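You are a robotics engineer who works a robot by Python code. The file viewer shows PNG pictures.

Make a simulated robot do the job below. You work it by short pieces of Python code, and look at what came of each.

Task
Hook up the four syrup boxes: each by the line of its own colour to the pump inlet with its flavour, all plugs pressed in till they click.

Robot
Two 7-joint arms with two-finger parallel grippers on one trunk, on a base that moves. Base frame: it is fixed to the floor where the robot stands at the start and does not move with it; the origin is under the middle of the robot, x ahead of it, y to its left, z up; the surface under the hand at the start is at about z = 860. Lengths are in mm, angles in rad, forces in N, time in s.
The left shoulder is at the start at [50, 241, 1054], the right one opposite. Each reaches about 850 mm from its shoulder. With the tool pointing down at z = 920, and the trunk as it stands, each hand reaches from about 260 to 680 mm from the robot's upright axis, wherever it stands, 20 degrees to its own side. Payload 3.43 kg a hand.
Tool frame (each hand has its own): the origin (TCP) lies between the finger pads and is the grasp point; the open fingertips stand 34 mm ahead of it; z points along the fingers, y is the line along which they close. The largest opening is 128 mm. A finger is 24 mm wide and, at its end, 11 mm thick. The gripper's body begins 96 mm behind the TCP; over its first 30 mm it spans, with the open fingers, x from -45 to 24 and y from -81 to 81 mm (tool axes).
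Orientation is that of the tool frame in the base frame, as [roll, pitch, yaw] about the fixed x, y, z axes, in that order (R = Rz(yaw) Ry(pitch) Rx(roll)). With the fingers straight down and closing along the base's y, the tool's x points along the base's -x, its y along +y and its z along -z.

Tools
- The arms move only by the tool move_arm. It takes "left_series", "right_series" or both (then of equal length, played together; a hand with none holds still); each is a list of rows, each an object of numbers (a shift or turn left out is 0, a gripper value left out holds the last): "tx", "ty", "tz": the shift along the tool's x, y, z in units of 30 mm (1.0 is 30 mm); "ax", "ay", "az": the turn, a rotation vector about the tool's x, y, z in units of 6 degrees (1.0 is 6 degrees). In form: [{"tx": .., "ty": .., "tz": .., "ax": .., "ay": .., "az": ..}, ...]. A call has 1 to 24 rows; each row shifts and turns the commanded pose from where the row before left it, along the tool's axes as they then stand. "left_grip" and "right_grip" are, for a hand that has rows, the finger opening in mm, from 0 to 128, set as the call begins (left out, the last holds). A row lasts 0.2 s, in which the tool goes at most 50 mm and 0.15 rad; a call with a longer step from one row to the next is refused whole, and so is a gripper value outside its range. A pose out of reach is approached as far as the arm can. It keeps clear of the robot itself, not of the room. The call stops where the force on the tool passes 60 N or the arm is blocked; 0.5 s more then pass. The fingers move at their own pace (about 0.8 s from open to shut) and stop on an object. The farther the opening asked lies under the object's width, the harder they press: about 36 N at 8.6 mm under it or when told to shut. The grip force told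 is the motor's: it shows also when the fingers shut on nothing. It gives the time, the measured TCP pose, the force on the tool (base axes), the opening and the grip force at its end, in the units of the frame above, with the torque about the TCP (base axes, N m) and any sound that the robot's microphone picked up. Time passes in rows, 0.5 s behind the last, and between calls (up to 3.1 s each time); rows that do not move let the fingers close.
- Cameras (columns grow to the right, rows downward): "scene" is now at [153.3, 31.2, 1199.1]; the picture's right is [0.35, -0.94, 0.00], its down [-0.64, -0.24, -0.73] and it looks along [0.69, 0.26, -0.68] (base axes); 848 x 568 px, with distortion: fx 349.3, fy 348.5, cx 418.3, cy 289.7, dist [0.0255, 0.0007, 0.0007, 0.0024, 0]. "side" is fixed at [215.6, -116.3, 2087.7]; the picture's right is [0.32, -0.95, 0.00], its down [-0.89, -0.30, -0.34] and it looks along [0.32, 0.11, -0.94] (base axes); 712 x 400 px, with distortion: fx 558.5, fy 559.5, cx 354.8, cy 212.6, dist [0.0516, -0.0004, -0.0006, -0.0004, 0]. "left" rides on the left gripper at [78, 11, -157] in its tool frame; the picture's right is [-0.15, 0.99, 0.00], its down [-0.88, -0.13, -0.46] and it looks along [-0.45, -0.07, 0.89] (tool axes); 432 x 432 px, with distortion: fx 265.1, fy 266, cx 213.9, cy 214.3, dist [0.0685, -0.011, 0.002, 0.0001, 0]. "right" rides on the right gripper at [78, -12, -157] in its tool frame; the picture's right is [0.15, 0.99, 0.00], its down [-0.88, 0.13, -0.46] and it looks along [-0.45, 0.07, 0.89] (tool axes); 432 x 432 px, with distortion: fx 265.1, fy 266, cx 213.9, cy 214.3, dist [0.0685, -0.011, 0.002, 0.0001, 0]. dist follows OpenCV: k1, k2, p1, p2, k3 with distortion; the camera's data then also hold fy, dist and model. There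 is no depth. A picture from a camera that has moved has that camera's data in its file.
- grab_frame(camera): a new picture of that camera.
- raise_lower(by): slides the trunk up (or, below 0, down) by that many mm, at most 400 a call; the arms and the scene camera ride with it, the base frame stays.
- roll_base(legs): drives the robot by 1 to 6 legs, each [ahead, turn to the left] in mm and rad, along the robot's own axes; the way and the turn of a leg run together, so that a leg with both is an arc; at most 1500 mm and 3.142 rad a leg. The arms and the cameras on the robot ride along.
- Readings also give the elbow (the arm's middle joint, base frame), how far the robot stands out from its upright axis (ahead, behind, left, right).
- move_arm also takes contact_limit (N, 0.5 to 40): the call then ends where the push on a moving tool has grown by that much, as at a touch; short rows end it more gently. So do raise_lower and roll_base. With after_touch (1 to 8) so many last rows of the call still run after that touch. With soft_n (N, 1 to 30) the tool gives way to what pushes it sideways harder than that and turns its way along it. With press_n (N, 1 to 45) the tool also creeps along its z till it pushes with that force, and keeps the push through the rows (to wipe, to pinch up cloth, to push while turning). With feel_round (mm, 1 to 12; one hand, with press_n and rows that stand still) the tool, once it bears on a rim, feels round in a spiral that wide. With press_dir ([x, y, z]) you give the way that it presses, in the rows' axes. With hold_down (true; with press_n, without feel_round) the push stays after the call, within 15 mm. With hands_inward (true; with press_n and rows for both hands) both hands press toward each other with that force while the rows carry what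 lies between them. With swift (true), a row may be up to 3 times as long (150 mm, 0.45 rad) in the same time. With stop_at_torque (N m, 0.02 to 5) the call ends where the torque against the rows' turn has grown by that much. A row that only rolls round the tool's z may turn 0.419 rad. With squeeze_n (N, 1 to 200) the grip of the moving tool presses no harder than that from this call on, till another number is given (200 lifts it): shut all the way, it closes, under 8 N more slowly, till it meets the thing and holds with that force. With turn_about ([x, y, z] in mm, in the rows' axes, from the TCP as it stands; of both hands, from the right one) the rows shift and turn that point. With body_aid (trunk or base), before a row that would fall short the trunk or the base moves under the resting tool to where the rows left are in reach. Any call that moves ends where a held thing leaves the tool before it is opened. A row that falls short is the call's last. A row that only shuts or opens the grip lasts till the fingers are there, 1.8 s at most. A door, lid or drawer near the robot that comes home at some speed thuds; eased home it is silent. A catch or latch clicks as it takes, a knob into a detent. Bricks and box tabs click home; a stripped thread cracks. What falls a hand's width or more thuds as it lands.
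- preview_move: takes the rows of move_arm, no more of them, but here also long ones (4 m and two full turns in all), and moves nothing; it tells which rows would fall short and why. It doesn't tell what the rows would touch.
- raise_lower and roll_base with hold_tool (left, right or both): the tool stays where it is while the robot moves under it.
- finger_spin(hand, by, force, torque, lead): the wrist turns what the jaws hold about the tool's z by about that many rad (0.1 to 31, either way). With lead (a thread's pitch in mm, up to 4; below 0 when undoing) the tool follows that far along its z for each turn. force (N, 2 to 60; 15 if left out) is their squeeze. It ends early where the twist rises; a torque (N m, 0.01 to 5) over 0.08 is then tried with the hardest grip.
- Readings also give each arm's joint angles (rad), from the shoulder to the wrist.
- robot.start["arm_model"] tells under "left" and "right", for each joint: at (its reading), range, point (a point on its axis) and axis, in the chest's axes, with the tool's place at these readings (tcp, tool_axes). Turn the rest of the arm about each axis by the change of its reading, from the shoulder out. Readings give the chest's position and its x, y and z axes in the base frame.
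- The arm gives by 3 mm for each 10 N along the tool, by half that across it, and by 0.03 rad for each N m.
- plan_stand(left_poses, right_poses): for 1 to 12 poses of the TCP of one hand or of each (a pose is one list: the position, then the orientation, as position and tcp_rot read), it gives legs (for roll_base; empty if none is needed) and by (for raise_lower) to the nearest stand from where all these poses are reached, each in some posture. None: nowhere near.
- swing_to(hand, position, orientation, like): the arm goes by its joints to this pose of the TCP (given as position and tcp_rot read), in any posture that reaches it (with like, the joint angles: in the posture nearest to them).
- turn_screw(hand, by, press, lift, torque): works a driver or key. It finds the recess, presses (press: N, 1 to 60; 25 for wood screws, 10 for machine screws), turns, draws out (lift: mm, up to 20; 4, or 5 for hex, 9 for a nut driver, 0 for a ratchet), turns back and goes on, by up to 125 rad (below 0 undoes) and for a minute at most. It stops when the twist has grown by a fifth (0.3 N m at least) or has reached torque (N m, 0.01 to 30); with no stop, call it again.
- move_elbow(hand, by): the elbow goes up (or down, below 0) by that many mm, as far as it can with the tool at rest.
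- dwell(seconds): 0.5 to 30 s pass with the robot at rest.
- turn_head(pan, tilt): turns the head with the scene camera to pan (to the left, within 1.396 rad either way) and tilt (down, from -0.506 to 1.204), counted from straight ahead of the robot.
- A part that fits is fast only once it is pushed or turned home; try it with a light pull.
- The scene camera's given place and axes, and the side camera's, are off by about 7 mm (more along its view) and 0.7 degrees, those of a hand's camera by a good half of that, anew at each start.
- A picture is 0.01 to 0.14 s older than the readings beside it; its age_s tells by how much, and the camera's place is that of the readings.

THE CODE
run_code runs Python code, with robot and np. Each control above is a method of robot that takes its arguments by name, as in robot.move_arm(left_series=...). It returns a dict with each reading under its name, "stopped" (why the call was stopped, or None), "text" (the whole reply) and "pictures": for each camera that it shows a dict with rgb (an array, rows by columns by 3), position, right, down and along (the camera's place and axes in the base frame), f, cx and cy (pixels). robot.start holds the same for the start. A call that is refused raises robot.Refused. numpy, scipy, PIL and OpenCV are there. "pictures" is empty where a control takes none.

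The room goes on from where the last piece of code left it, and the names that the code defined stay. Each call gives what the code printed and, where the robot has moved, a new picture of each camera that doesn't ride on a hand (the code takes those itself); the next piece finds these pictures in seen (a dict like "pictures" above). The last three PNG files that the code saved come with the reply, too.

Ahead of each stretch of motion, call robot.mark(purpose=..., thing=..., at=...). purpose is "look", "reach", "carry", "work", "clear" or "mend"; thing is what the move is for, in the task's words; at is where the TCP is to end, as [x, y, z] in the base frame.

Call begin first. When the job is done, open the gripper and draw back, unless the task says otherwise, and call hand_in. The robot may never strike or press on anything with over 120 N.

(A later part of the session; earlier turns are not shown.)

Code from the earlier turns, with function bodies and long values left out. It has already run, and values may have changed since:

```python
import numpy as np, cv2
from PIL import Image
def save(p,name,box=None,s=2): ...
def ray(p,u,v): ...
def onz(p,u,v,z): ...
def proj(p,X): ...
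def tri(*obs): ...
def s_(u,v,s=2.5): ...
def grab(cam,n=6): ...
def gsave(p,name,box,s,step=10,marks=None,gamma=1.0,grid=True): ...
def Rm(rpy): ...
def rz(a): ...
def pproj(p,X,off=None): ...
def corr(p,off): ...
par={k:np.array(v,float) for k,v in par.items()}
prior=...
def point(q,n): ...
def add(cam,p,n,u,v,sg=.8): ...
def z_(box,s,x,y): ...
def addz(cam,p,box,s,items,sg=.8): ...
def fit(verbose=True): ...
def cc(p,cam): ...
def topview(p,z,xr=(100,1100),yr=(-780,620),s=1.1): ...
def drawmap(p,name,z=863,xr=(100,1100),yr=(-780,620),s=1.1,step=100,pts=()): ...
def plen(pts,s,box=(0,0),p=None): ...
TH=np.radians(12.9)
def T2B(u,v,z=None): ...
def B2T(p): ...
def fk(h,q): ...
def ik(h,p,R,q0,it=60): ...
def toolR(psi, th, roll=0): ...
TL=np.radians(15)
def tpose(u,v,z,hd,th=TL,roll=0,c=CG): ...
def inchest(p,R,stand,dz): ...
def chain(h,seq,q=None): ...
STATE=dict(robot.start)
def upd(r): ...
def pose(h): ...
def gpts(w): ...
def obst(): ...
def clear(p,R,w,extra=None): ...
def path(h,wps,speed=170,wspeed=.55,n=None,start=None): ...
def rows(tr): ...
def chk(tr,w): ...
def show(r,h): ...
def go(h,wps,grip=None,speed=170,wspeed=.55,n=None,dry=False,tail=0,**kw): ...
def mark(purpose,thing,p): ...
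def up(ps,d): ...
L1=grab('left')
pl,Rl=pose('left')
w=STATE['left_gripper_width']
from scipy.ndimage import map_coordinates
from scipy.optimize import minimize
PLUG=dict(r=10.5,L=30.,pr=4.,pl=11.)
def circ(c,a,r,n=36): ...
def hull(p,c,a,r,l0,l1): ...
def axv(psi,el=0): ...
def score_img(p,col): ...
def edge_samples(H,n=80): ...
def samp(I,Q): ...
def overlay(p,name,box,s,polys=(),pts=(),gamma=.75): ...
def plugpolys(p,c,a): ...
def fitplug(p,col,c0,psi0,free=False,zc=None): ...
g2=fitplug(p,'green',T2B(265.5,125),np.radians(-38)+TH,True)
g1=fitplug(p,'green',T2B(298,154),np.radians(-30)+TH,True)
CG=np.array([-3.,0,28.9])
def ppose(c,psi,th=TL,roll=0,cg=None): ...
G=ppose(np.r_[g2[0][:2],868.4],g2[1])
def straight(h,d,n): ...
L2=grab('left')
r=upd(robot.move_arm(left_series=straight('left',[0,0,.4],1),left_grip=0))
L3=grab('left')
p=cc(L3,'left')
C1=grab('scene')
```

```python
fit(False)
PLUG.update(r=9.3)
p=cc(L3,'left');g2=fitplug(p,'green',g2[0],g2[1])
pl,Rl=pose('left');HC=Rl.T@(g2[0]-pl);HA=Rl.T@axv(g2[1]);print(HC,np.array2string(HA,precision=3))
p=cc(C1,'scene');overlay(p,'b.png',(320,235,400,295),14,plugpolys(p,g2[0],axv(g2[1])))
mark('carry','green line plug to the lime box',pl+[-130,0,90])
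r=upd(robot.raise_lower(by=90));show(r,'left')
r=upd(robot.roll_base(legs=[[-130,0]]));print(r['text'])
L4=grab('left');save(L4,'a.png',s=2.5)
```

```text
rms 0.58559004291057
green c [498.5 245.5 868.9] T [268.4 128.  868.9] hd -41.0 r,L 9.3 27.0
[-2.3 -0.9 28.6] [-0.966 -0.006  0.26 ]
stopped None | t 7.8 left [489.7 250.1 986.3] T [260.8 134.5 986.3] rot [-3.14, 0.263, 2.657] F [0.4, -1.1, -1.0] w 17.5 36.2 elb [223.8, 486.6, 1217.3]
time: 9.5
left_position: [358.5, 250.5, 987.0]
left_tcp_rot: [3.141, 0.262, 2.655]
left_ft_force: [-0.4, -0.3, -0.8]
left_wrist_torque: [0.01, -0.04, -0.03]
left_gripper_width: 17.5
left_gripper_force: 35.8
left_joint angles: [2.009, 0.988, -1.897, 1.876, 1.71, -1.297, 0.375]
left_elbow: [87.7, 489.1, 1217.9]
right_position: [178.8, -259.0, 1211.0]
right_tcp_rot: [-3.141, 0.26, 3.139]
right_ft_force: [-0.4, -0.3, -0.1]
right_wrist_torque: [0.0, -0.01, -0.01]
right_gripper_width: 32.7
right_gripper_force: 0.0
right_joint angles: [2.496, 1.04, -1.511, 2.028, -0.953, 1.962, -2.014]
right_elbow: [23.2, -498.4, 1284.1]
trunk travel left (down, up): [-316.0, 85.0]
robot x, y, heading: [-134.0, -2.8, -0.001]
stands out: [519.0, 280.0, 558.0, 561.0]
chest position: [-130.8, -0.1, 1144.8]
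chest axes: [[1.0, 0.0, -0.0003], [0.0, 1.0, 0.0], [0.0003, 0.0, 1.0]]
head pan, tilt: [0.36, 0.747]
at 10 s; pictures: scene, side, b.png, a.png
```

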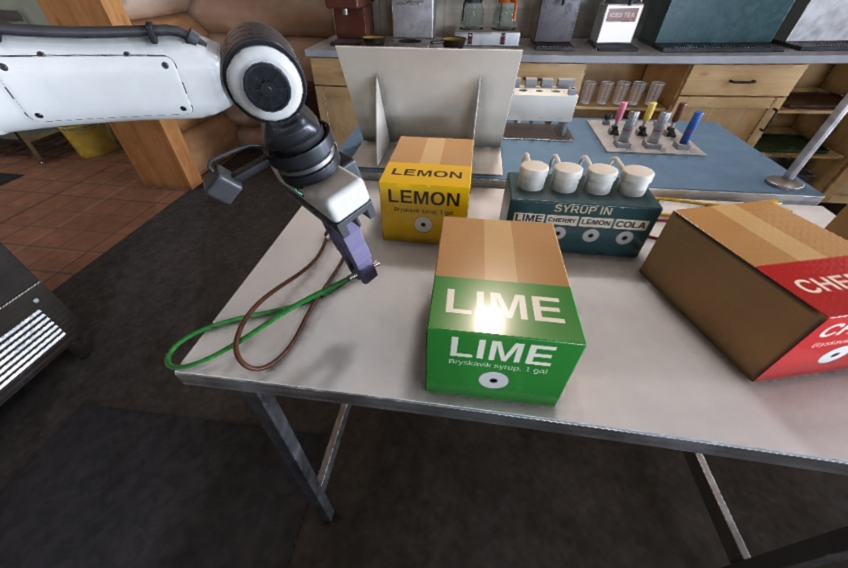

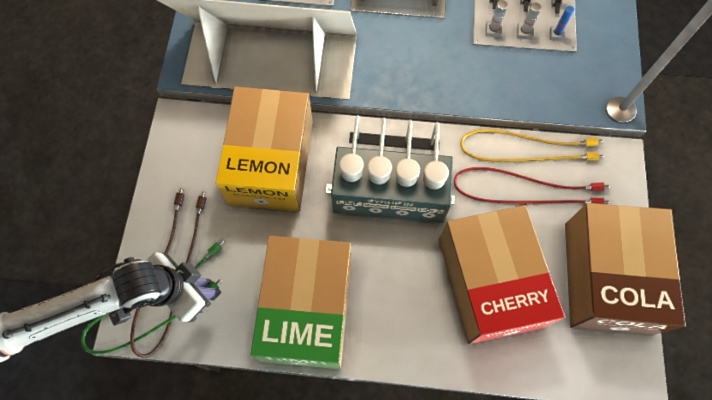

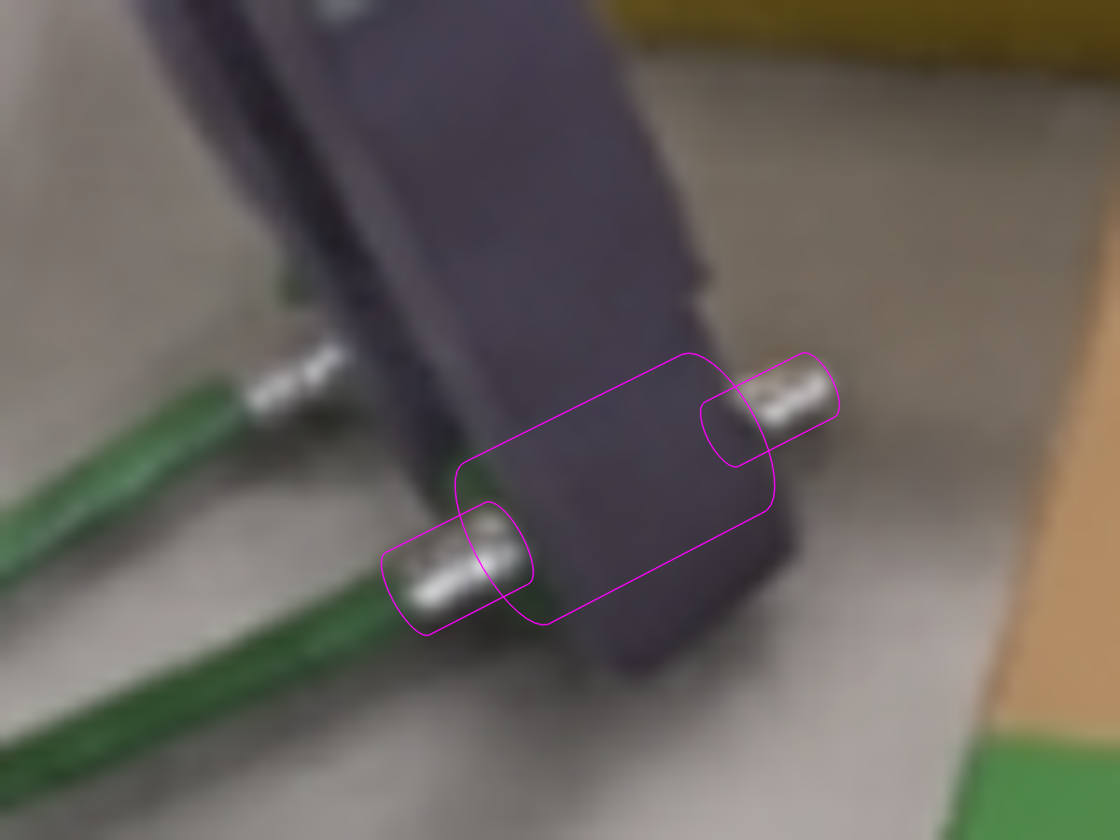

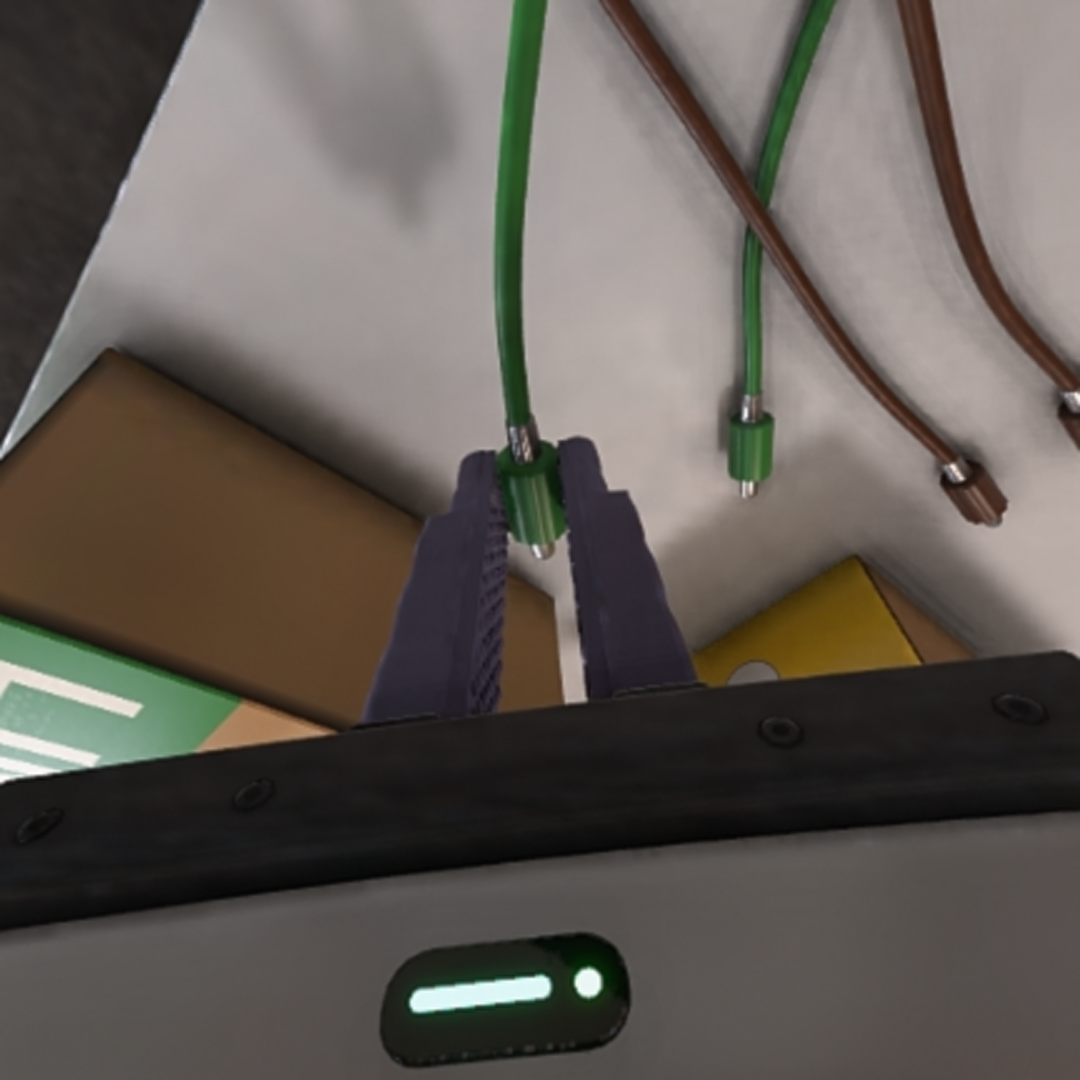

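```python
C2=grab('scene');S2=grab('side')
gsave(C2,'a.png',(150,200,450,420),5,gamma=.7,grid=False)
gsave(C2,'b.png',(370,120,848,420),3.5,gamma=.8,step=20)
drawmap(cc(S2,'side'),'c.png',xr=(80,700),yr=(-50,620),s=1.8,step=50)
```

```text
at 10 s; pictures: a.png, b.png, c.png
```

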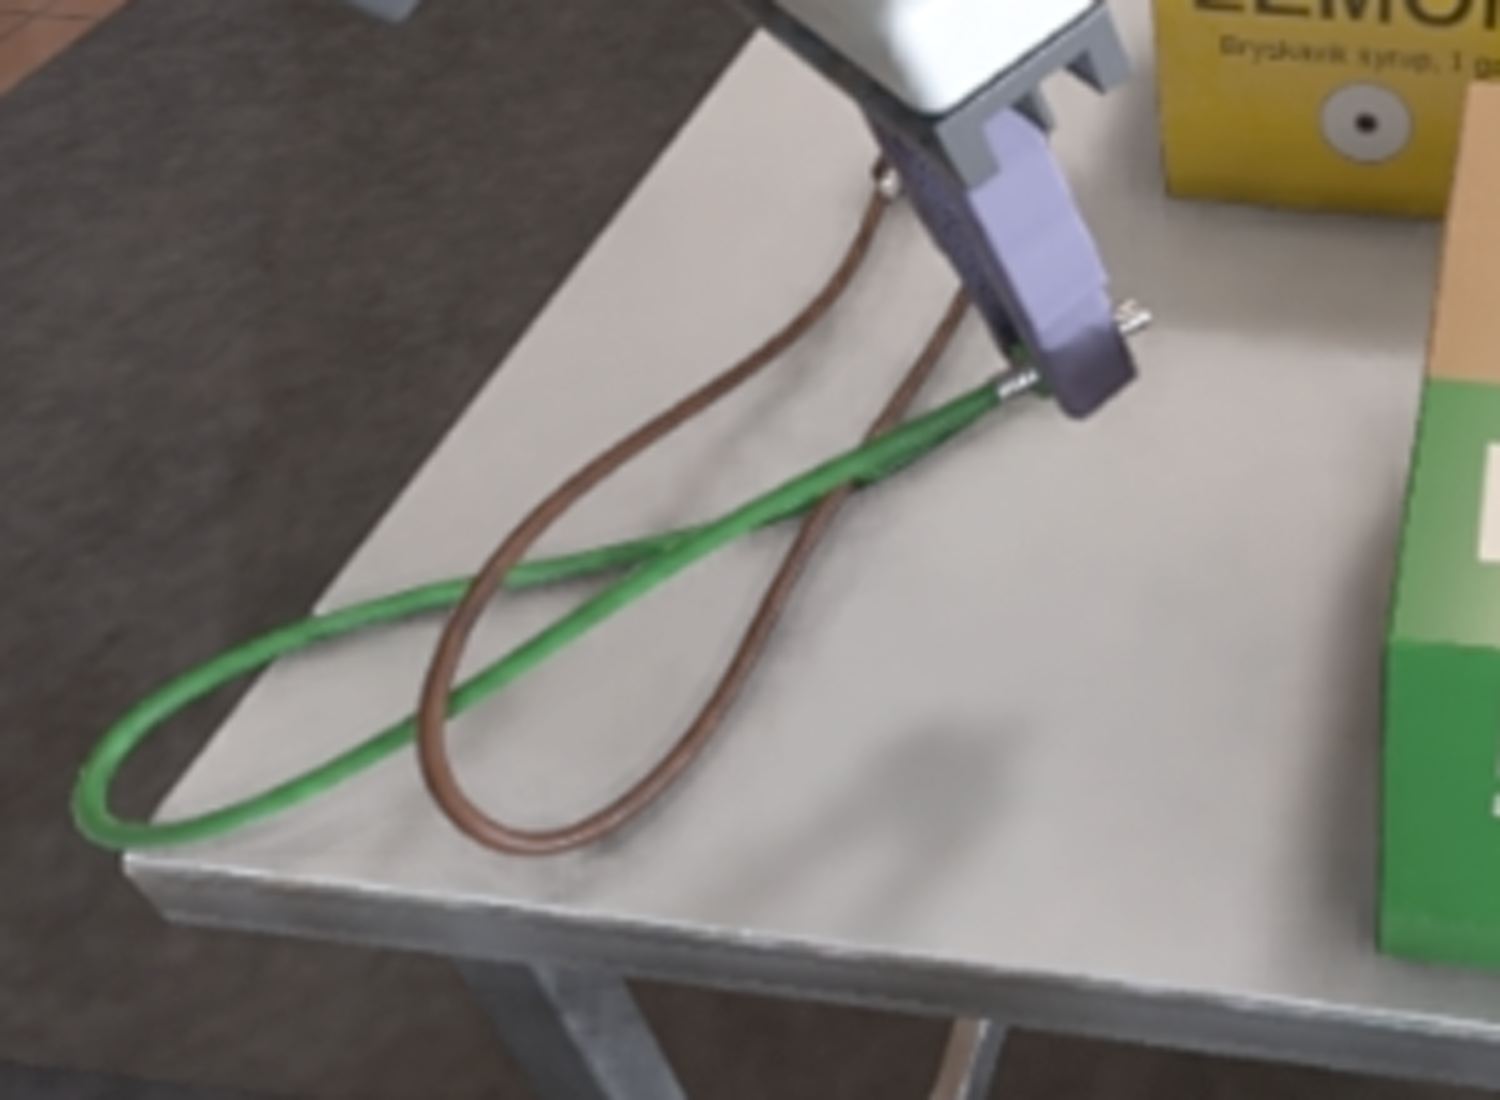

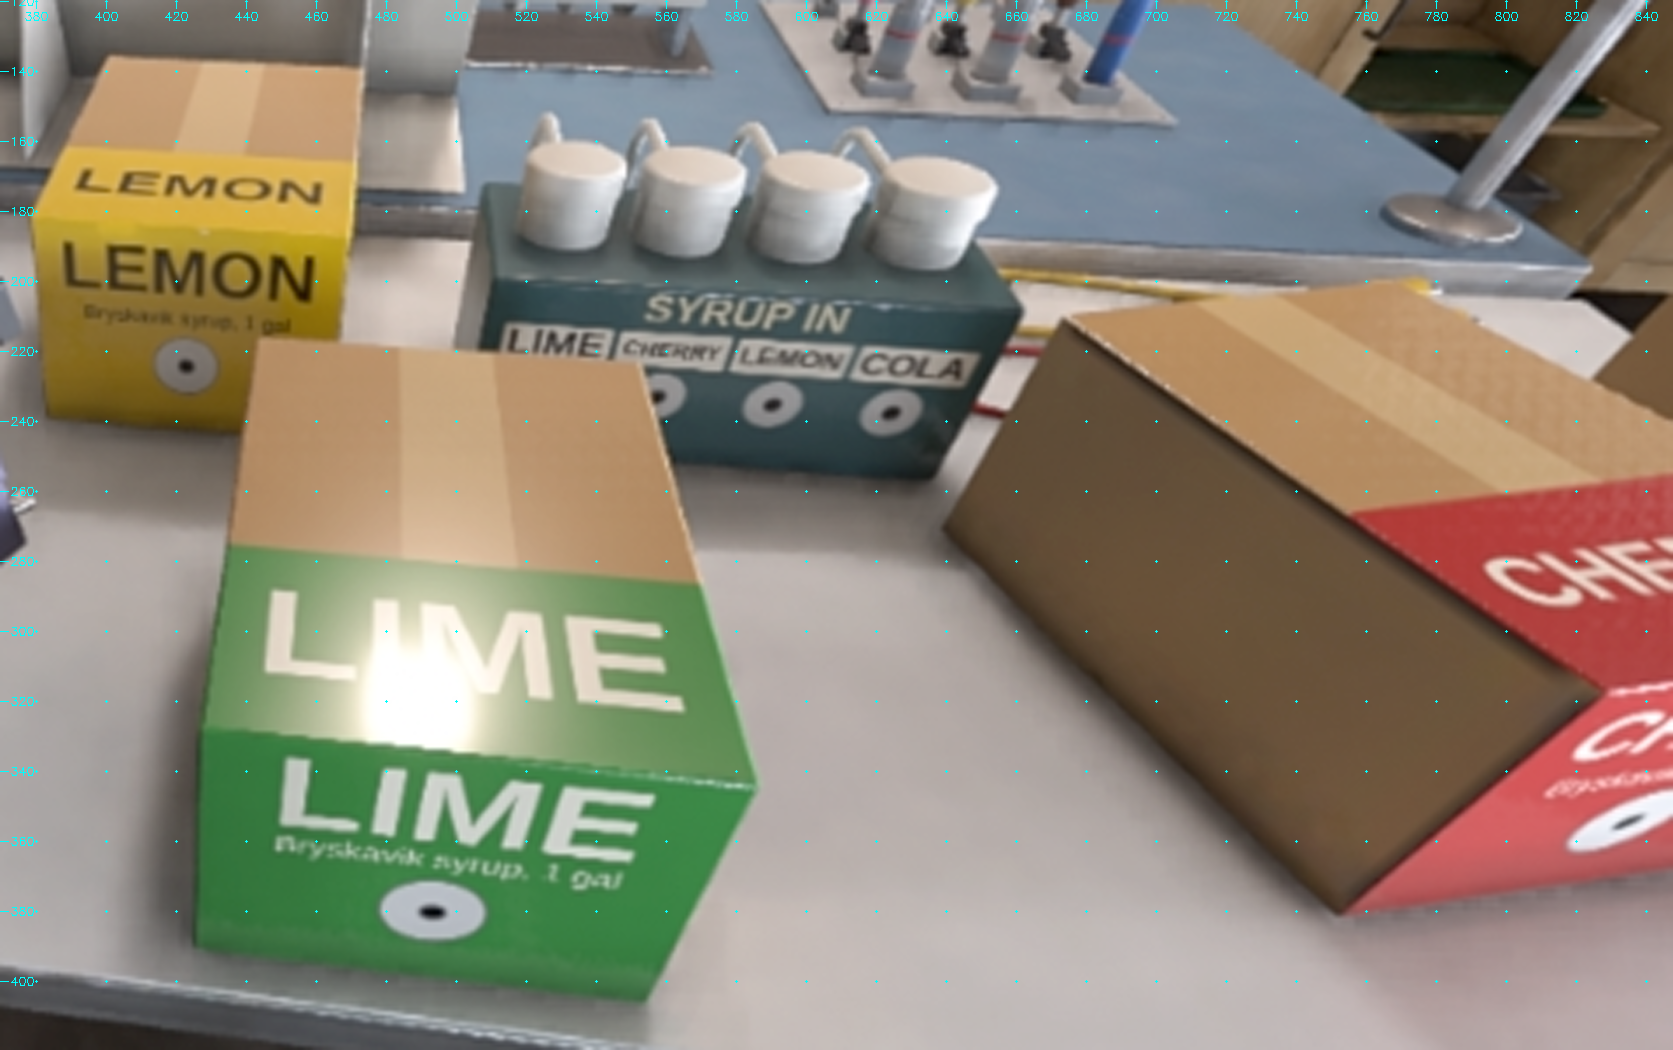

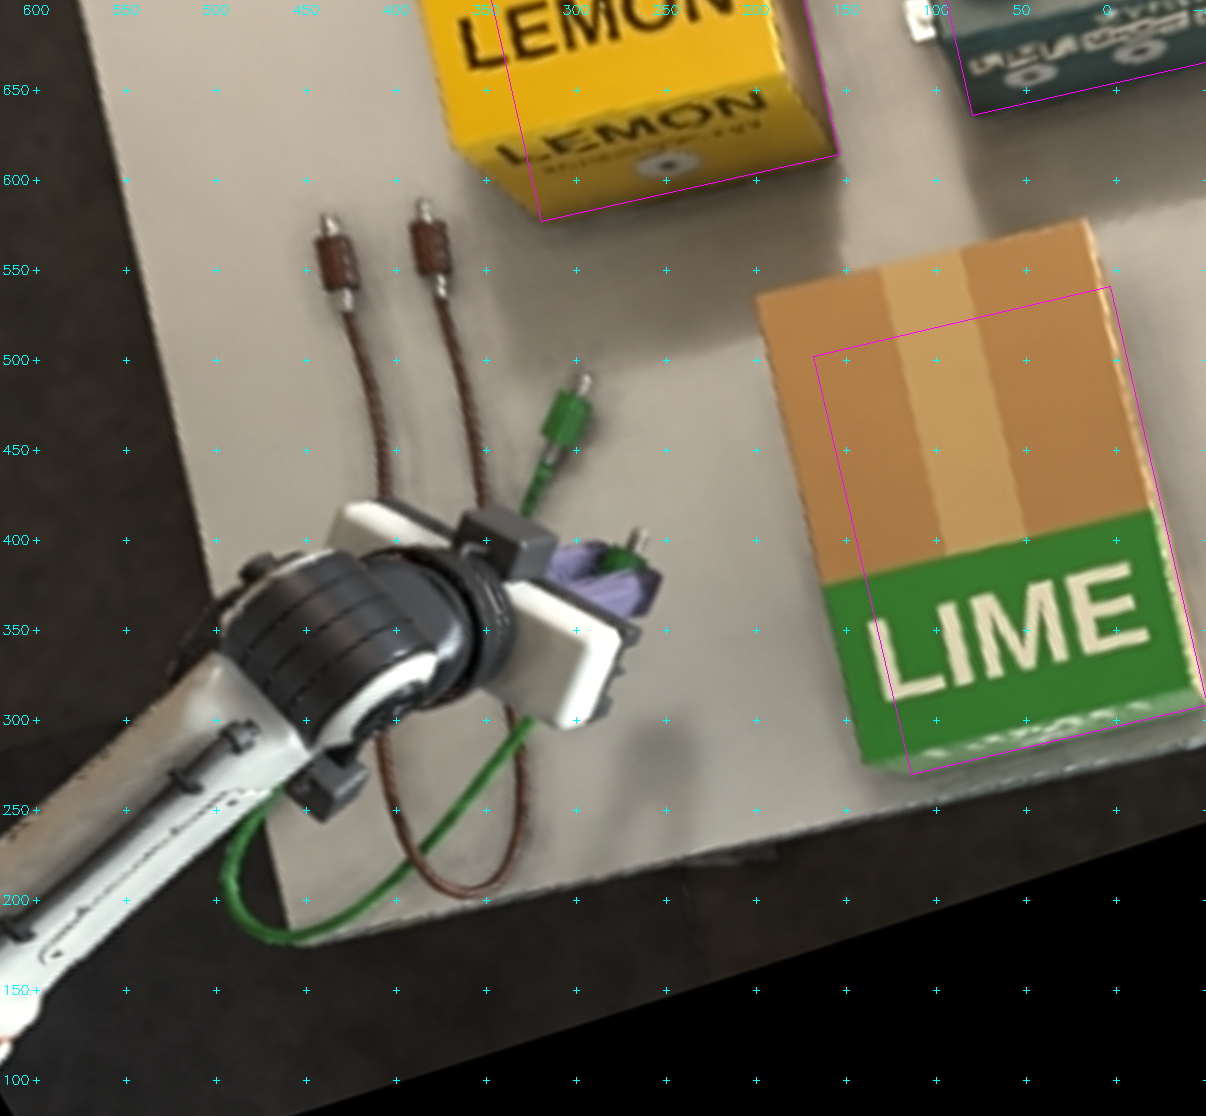

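```python
addz('scene',C2,(370,120),3.5,[(('lemon','h'),186,367),(('lemon',0,1,0),47,416),(('lemon',1,1,1),105,56),(('lemon',1,-1,1),363,68),(('lime',1,1,1),258,338),(('lime',1,-1,1),643,363),(('lime','l',1,1),229,544),(('lime','l',-1,1),701,584),(('lime',0,-1,1),760,785),(('lime',0,1,0),194,944),(('lime',0,-1,0),648,1002),(('lime','h'),432,912),
 (('pump','h',2),772,404),(('pump','h',3),891,412),(('pump',0,-1,0),931,478),(('cherry',1,1,0),942,529),(('cherry',1,1,1),1062,318),(('cherry',0,1,0),1340,915),(('cherry',0,1,1),1603,694),(('cherry','h'),1627,824),(('cherry','l',1,1),1351,513)])
fit()
W1=tpose(215,215,945,-28);W2=tpose(292,281,905,-8)
mark('mend','green line plug, out of the brown loop',W2[0])
go('left',[W1,W2],speed=110)
L5=grab('left');save(L5,'a.png',s=2.5)
C3=grab('scene');gsave(C3,'b.png',(150,170,450,400),5,gamma=.7,grid=False)
```

```text
z0 [859.7] +- [0.5]
box [169.4 238.9 128.3  91.1  42.5] +- [0.5 0.7 0.6 0.4 0.8]
lime [289.2  31.7  13.1] +- [0.8 0.6 0.1]
lemon [595.8 236.6  12.7] +- [0.9 0.7 0.2]
cherry [ 485.5 -367.1   30.3] +- [1.5 1.4 0.2]
cola [ 565.5 -574.9   13.2] +- [2.2 2.1 0.3]
pump [664.5 -45.7  12.8] +- [1.2 1.  0.3]
pd [ 60.2  42.8 257.8 116.7 108.1] +- [0.5 1.  1.3 1.6 1.2]
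side [-1.5 -0.1  4.9 10.4 -0.1  2.2] +- [2.9 3.1 3.2 2.6 2.4 2.6]
scene [ 0.3  1.5  9.6 -0.1  0.1 -0.7] +- [0.8 0.8 1.4 1.2 1.5 1.8]
left [-0.3  0.5 -3.   0.3 10.2  0.2] +- [0.7 0.7 1.3 2.2 2.6 2.3]
right [-0.3 -1.6 -7.4 -1.  -2.7  2.1] +- [0.8 0.9 1.4 3.2 3.2 2.7]
fing [11.4 64.3 33.7] +- [0.2 0.4 0.9]
g1 [541.5 270.1 876.3] +- [1.5 0.8 2.1]
g2 [518.5 233.6 870.1] +- [1.3 0.8 2. ]
NL [175.7 454.5] +- [1.3 2. ]
FL [787.6 594. ] +- [2.5 2.3]
FR [1049.3 -572.4] +- [3.7 3.1]
rms 0.6024785670117201
left ('lemon', 0, -1, 0) [-0.6  1.6]
left ('fing',) [-1.7  0.3]
rows 12 clear {'table': 35}
stopped None | t 12.4 left [476.9 398.3 929.7] T [281.5 281.8 929.7] rot [3.14, 0.263, -3.055] F [-0.3, 0.0, -0.7] w 17.5 36.0 elb [125.3, 465.9, 1188.3]
  err [-0.4 -0.7 -1.2] [ 0.1 -0.1  0.1]
at 14 s; pictures: scene, side, a.png, b.png
```

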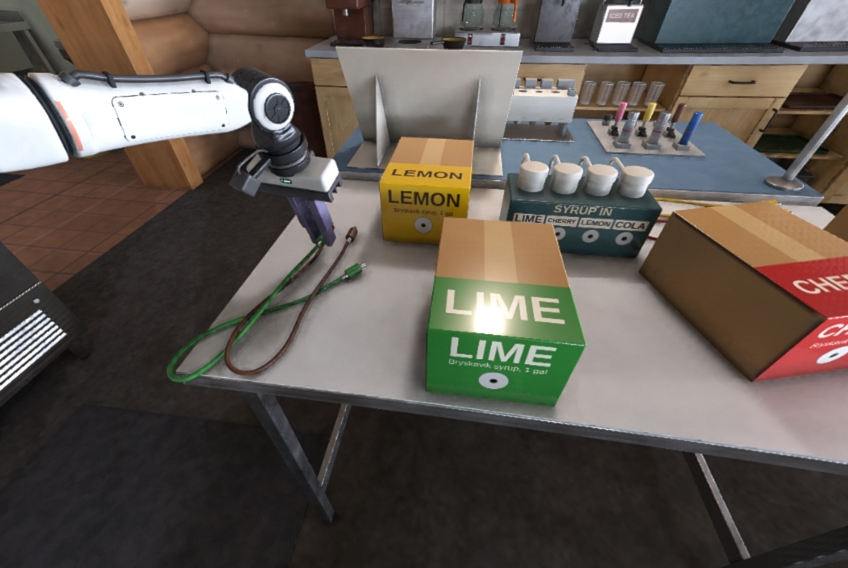

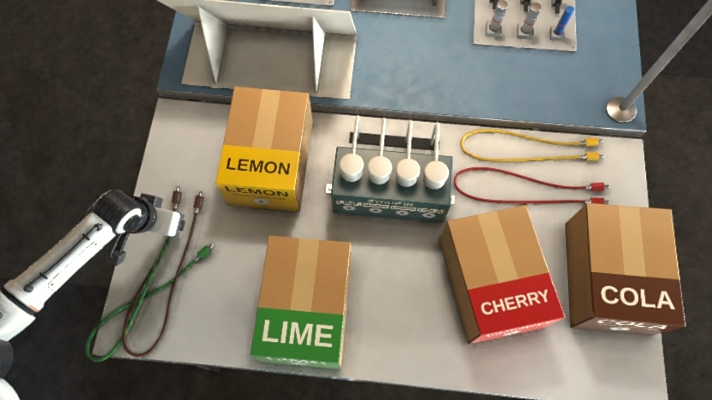

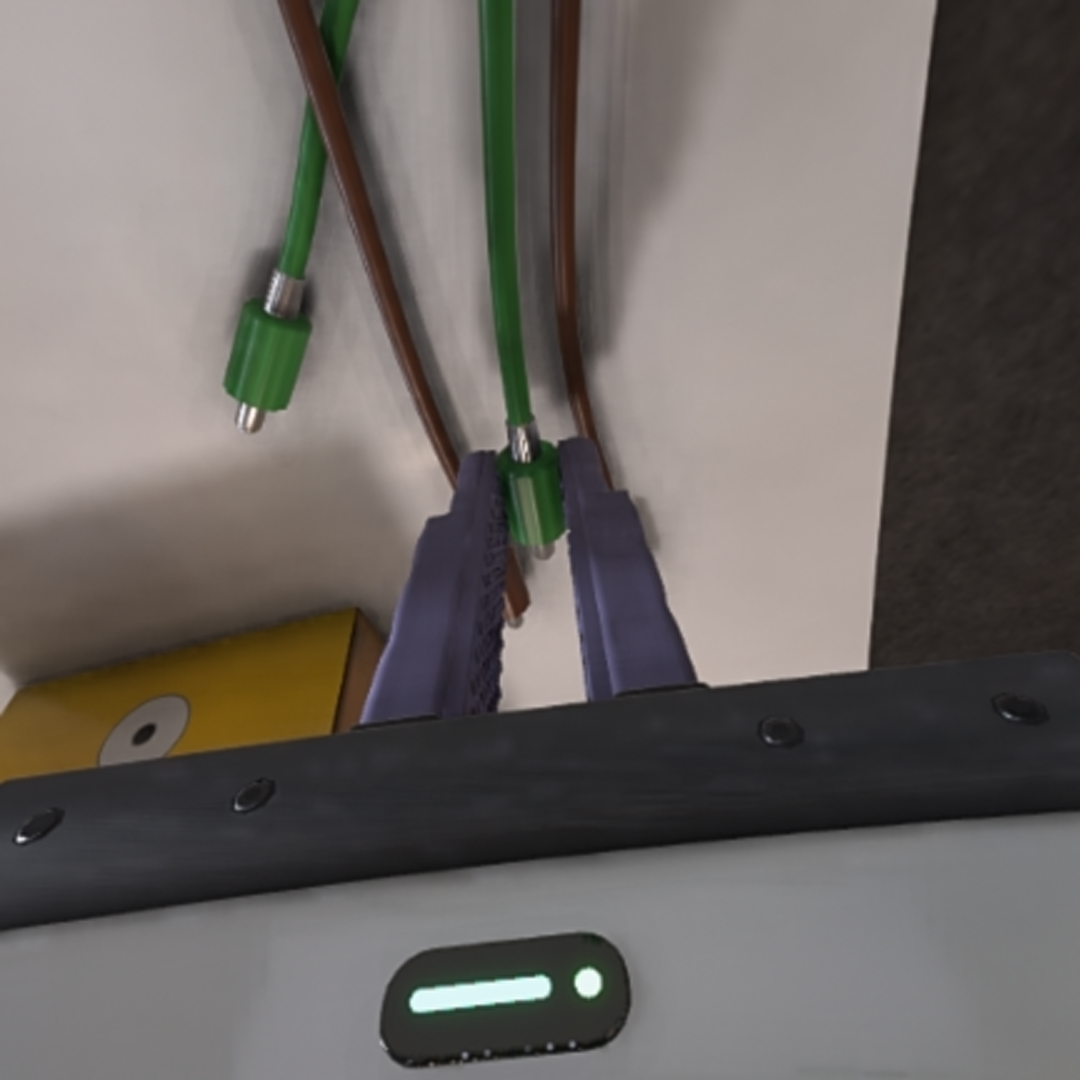

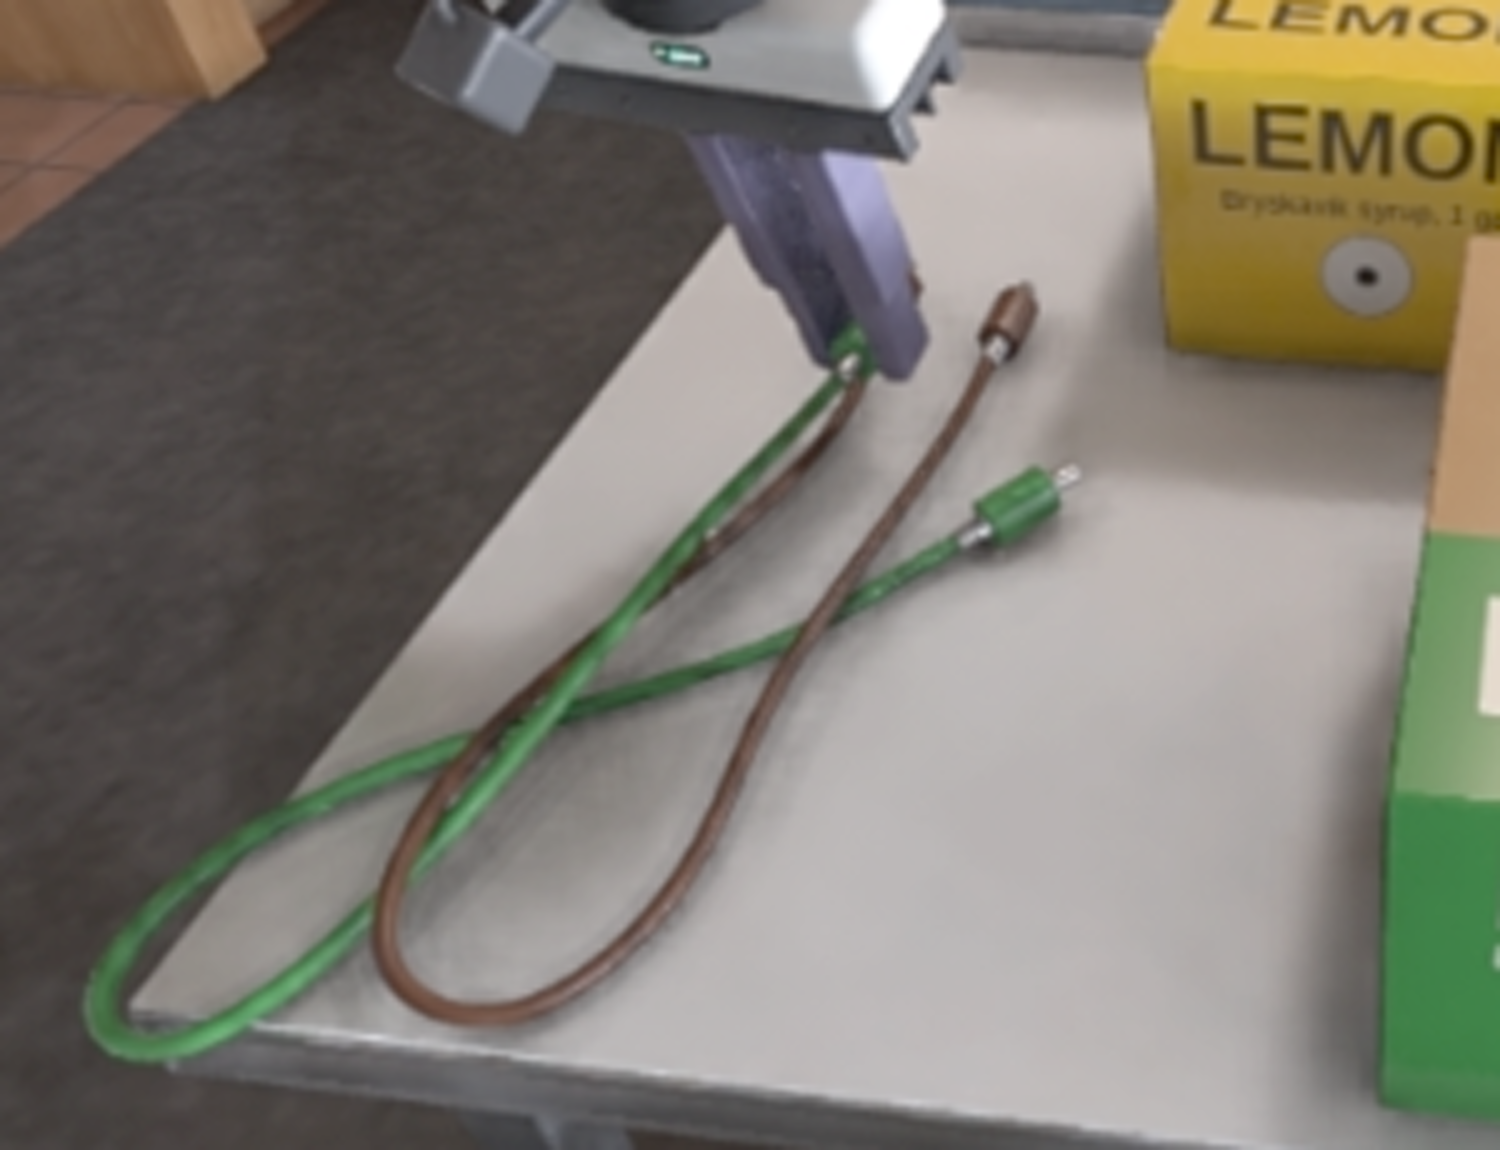

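```python
p=cc(L5,'left')
for n,pts in [('left',[(566,50),(563,200),(572,350),(585,420),(606,480)]),('right',[(300,20),(350,180),(405,360),(452,470),(513,560)]),('g1',[(288,270),(268,355),(250,425)])]:
    print(n,[B2T(onz(p,*s_(*a),864))[:2].round().tolist() for a in pts])
S3=grab('side');drawmap(cc(S3,'side'),'c.png',xr=(80,700),yr=(-50,620),s=1.8,step=50)
```

```text
left [[194.0, 319.0], [225.0, 311.0], [269.0, 303.0], [296.0, 301.0], [324.0, 303.0]]
right [[172.0, 261.0], [205.0, 257.0], [257.0, 250.0], [302.0, 249.0], [354.0, 257.0]]
g1 [[221.0, 229.0], [243.0, 210.0], [264.0, 190.0]]
at 15 s; pictures: c.png
```

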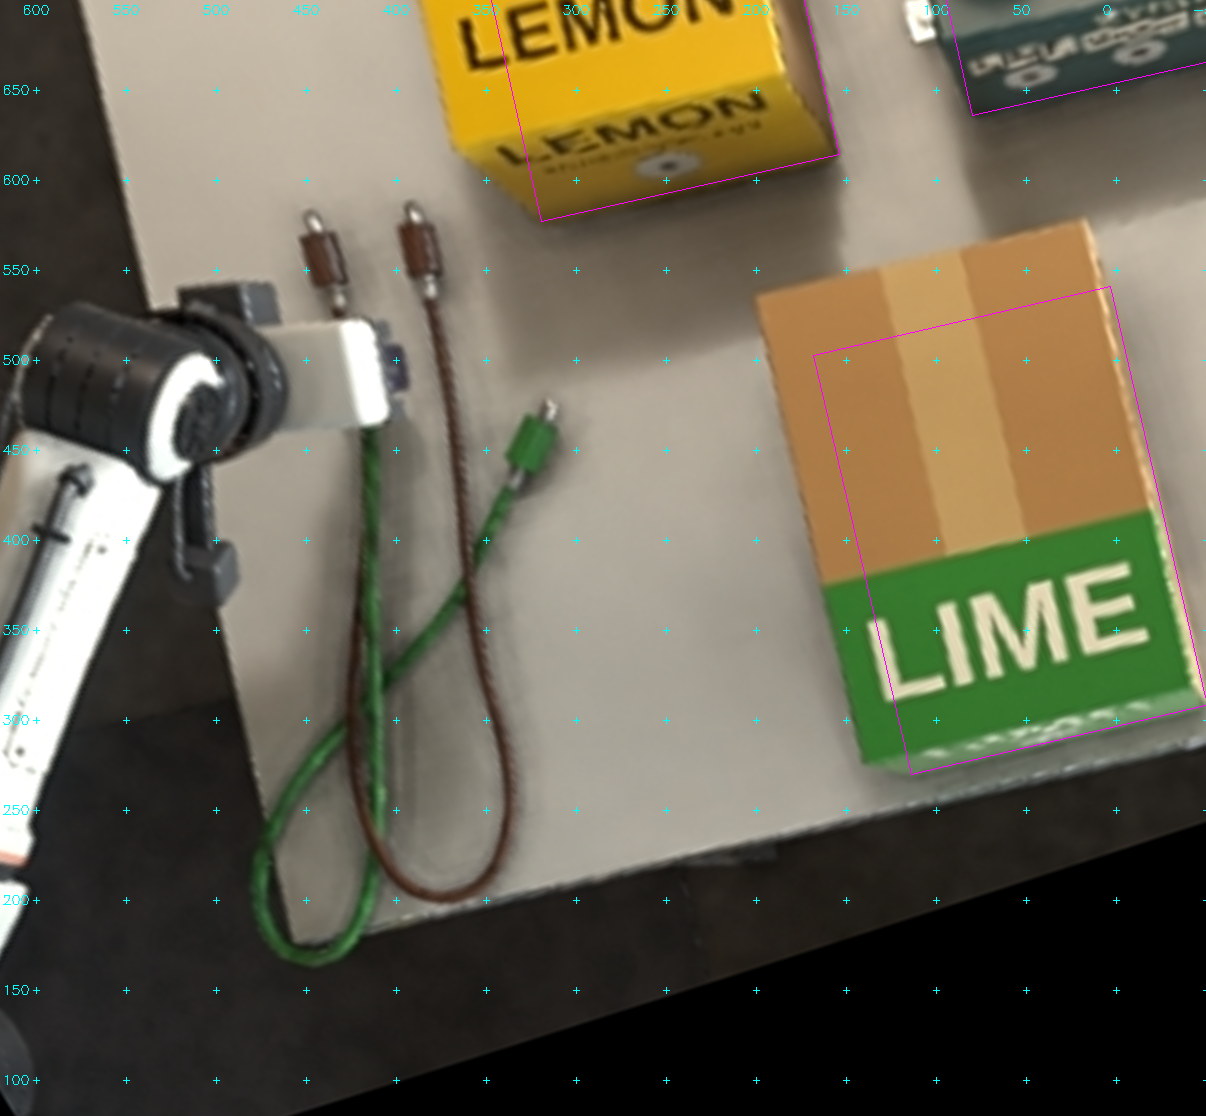

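```python
import time
print('machine',B2T(onz(cc(C2,'scene'),75,352,0)),B2T(onz(cc(C2,'scene'),2,410,0)))
W=tpose(288,275.5,871,-7)
mark('mend','green line plug, laid between the brown strands',W[0])
go('left',[W],speed=70)
mark('clear','green line plug',W[0]+[0,0,190])
r=upd(robot.move_arm(left_series=[{'tx':0}]*2,left_grip=25));show(r,'left')
go('left',[up(W,40),tpose(215,265,1060,0)],speed=170)
L6=grab('left');save(L6,'a.png',s=2.5)
C4=grab('scene');gsave(C4,'b.png',(150,170,450,400),5,gamma=.7,grid=False)
```

```text
machine [ 524.5 1673.6    0. ] [ 244.7 1709.6    0. ]
rows 4 clear {'table': 1}
stopped None | t 16.1 left [474.7 392.7 898.5] T [278.1 276.8 898.5] rot [3.138, 0.265, -3.04] F [-0.2, 0.5, 0.6] w 17.5 36.7 elb [128.6, 463.0, 1181.9]
  err [0.  0.1 1.6] [ 0.2 -0.2 -0. ]
stopped None | t 17.1 left [474.6 392.8 898.8] T [278.  276.9 898.8] rot [3.14, 0.265, -3.04] F [-0.7, -0.6, 0.6] w 24.3 0.1 elb [130.7, 467.6, 1178.2]
  > left_mean force: [0.23, 0.01, 0.12]
  > right_mean force: [-0.2, -0.18, 0.24]
rows 9 clear {'table': 7}
stopped None | t 19.4 left [ 406.2  365.4 1084.9] T [ 205.2  265.5 1084.9] rot [-3.138, 0.259, -2.915] F [-0.6, 0.2, -0.5] w 24.3 0.1 elb [83.9, 479.1, 1245.8]
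  err [ 0.1  0.5 -1. ] [-0.2  0.1  0. ]
at 19 s; pictures: scene, side, a.png, b.png
```

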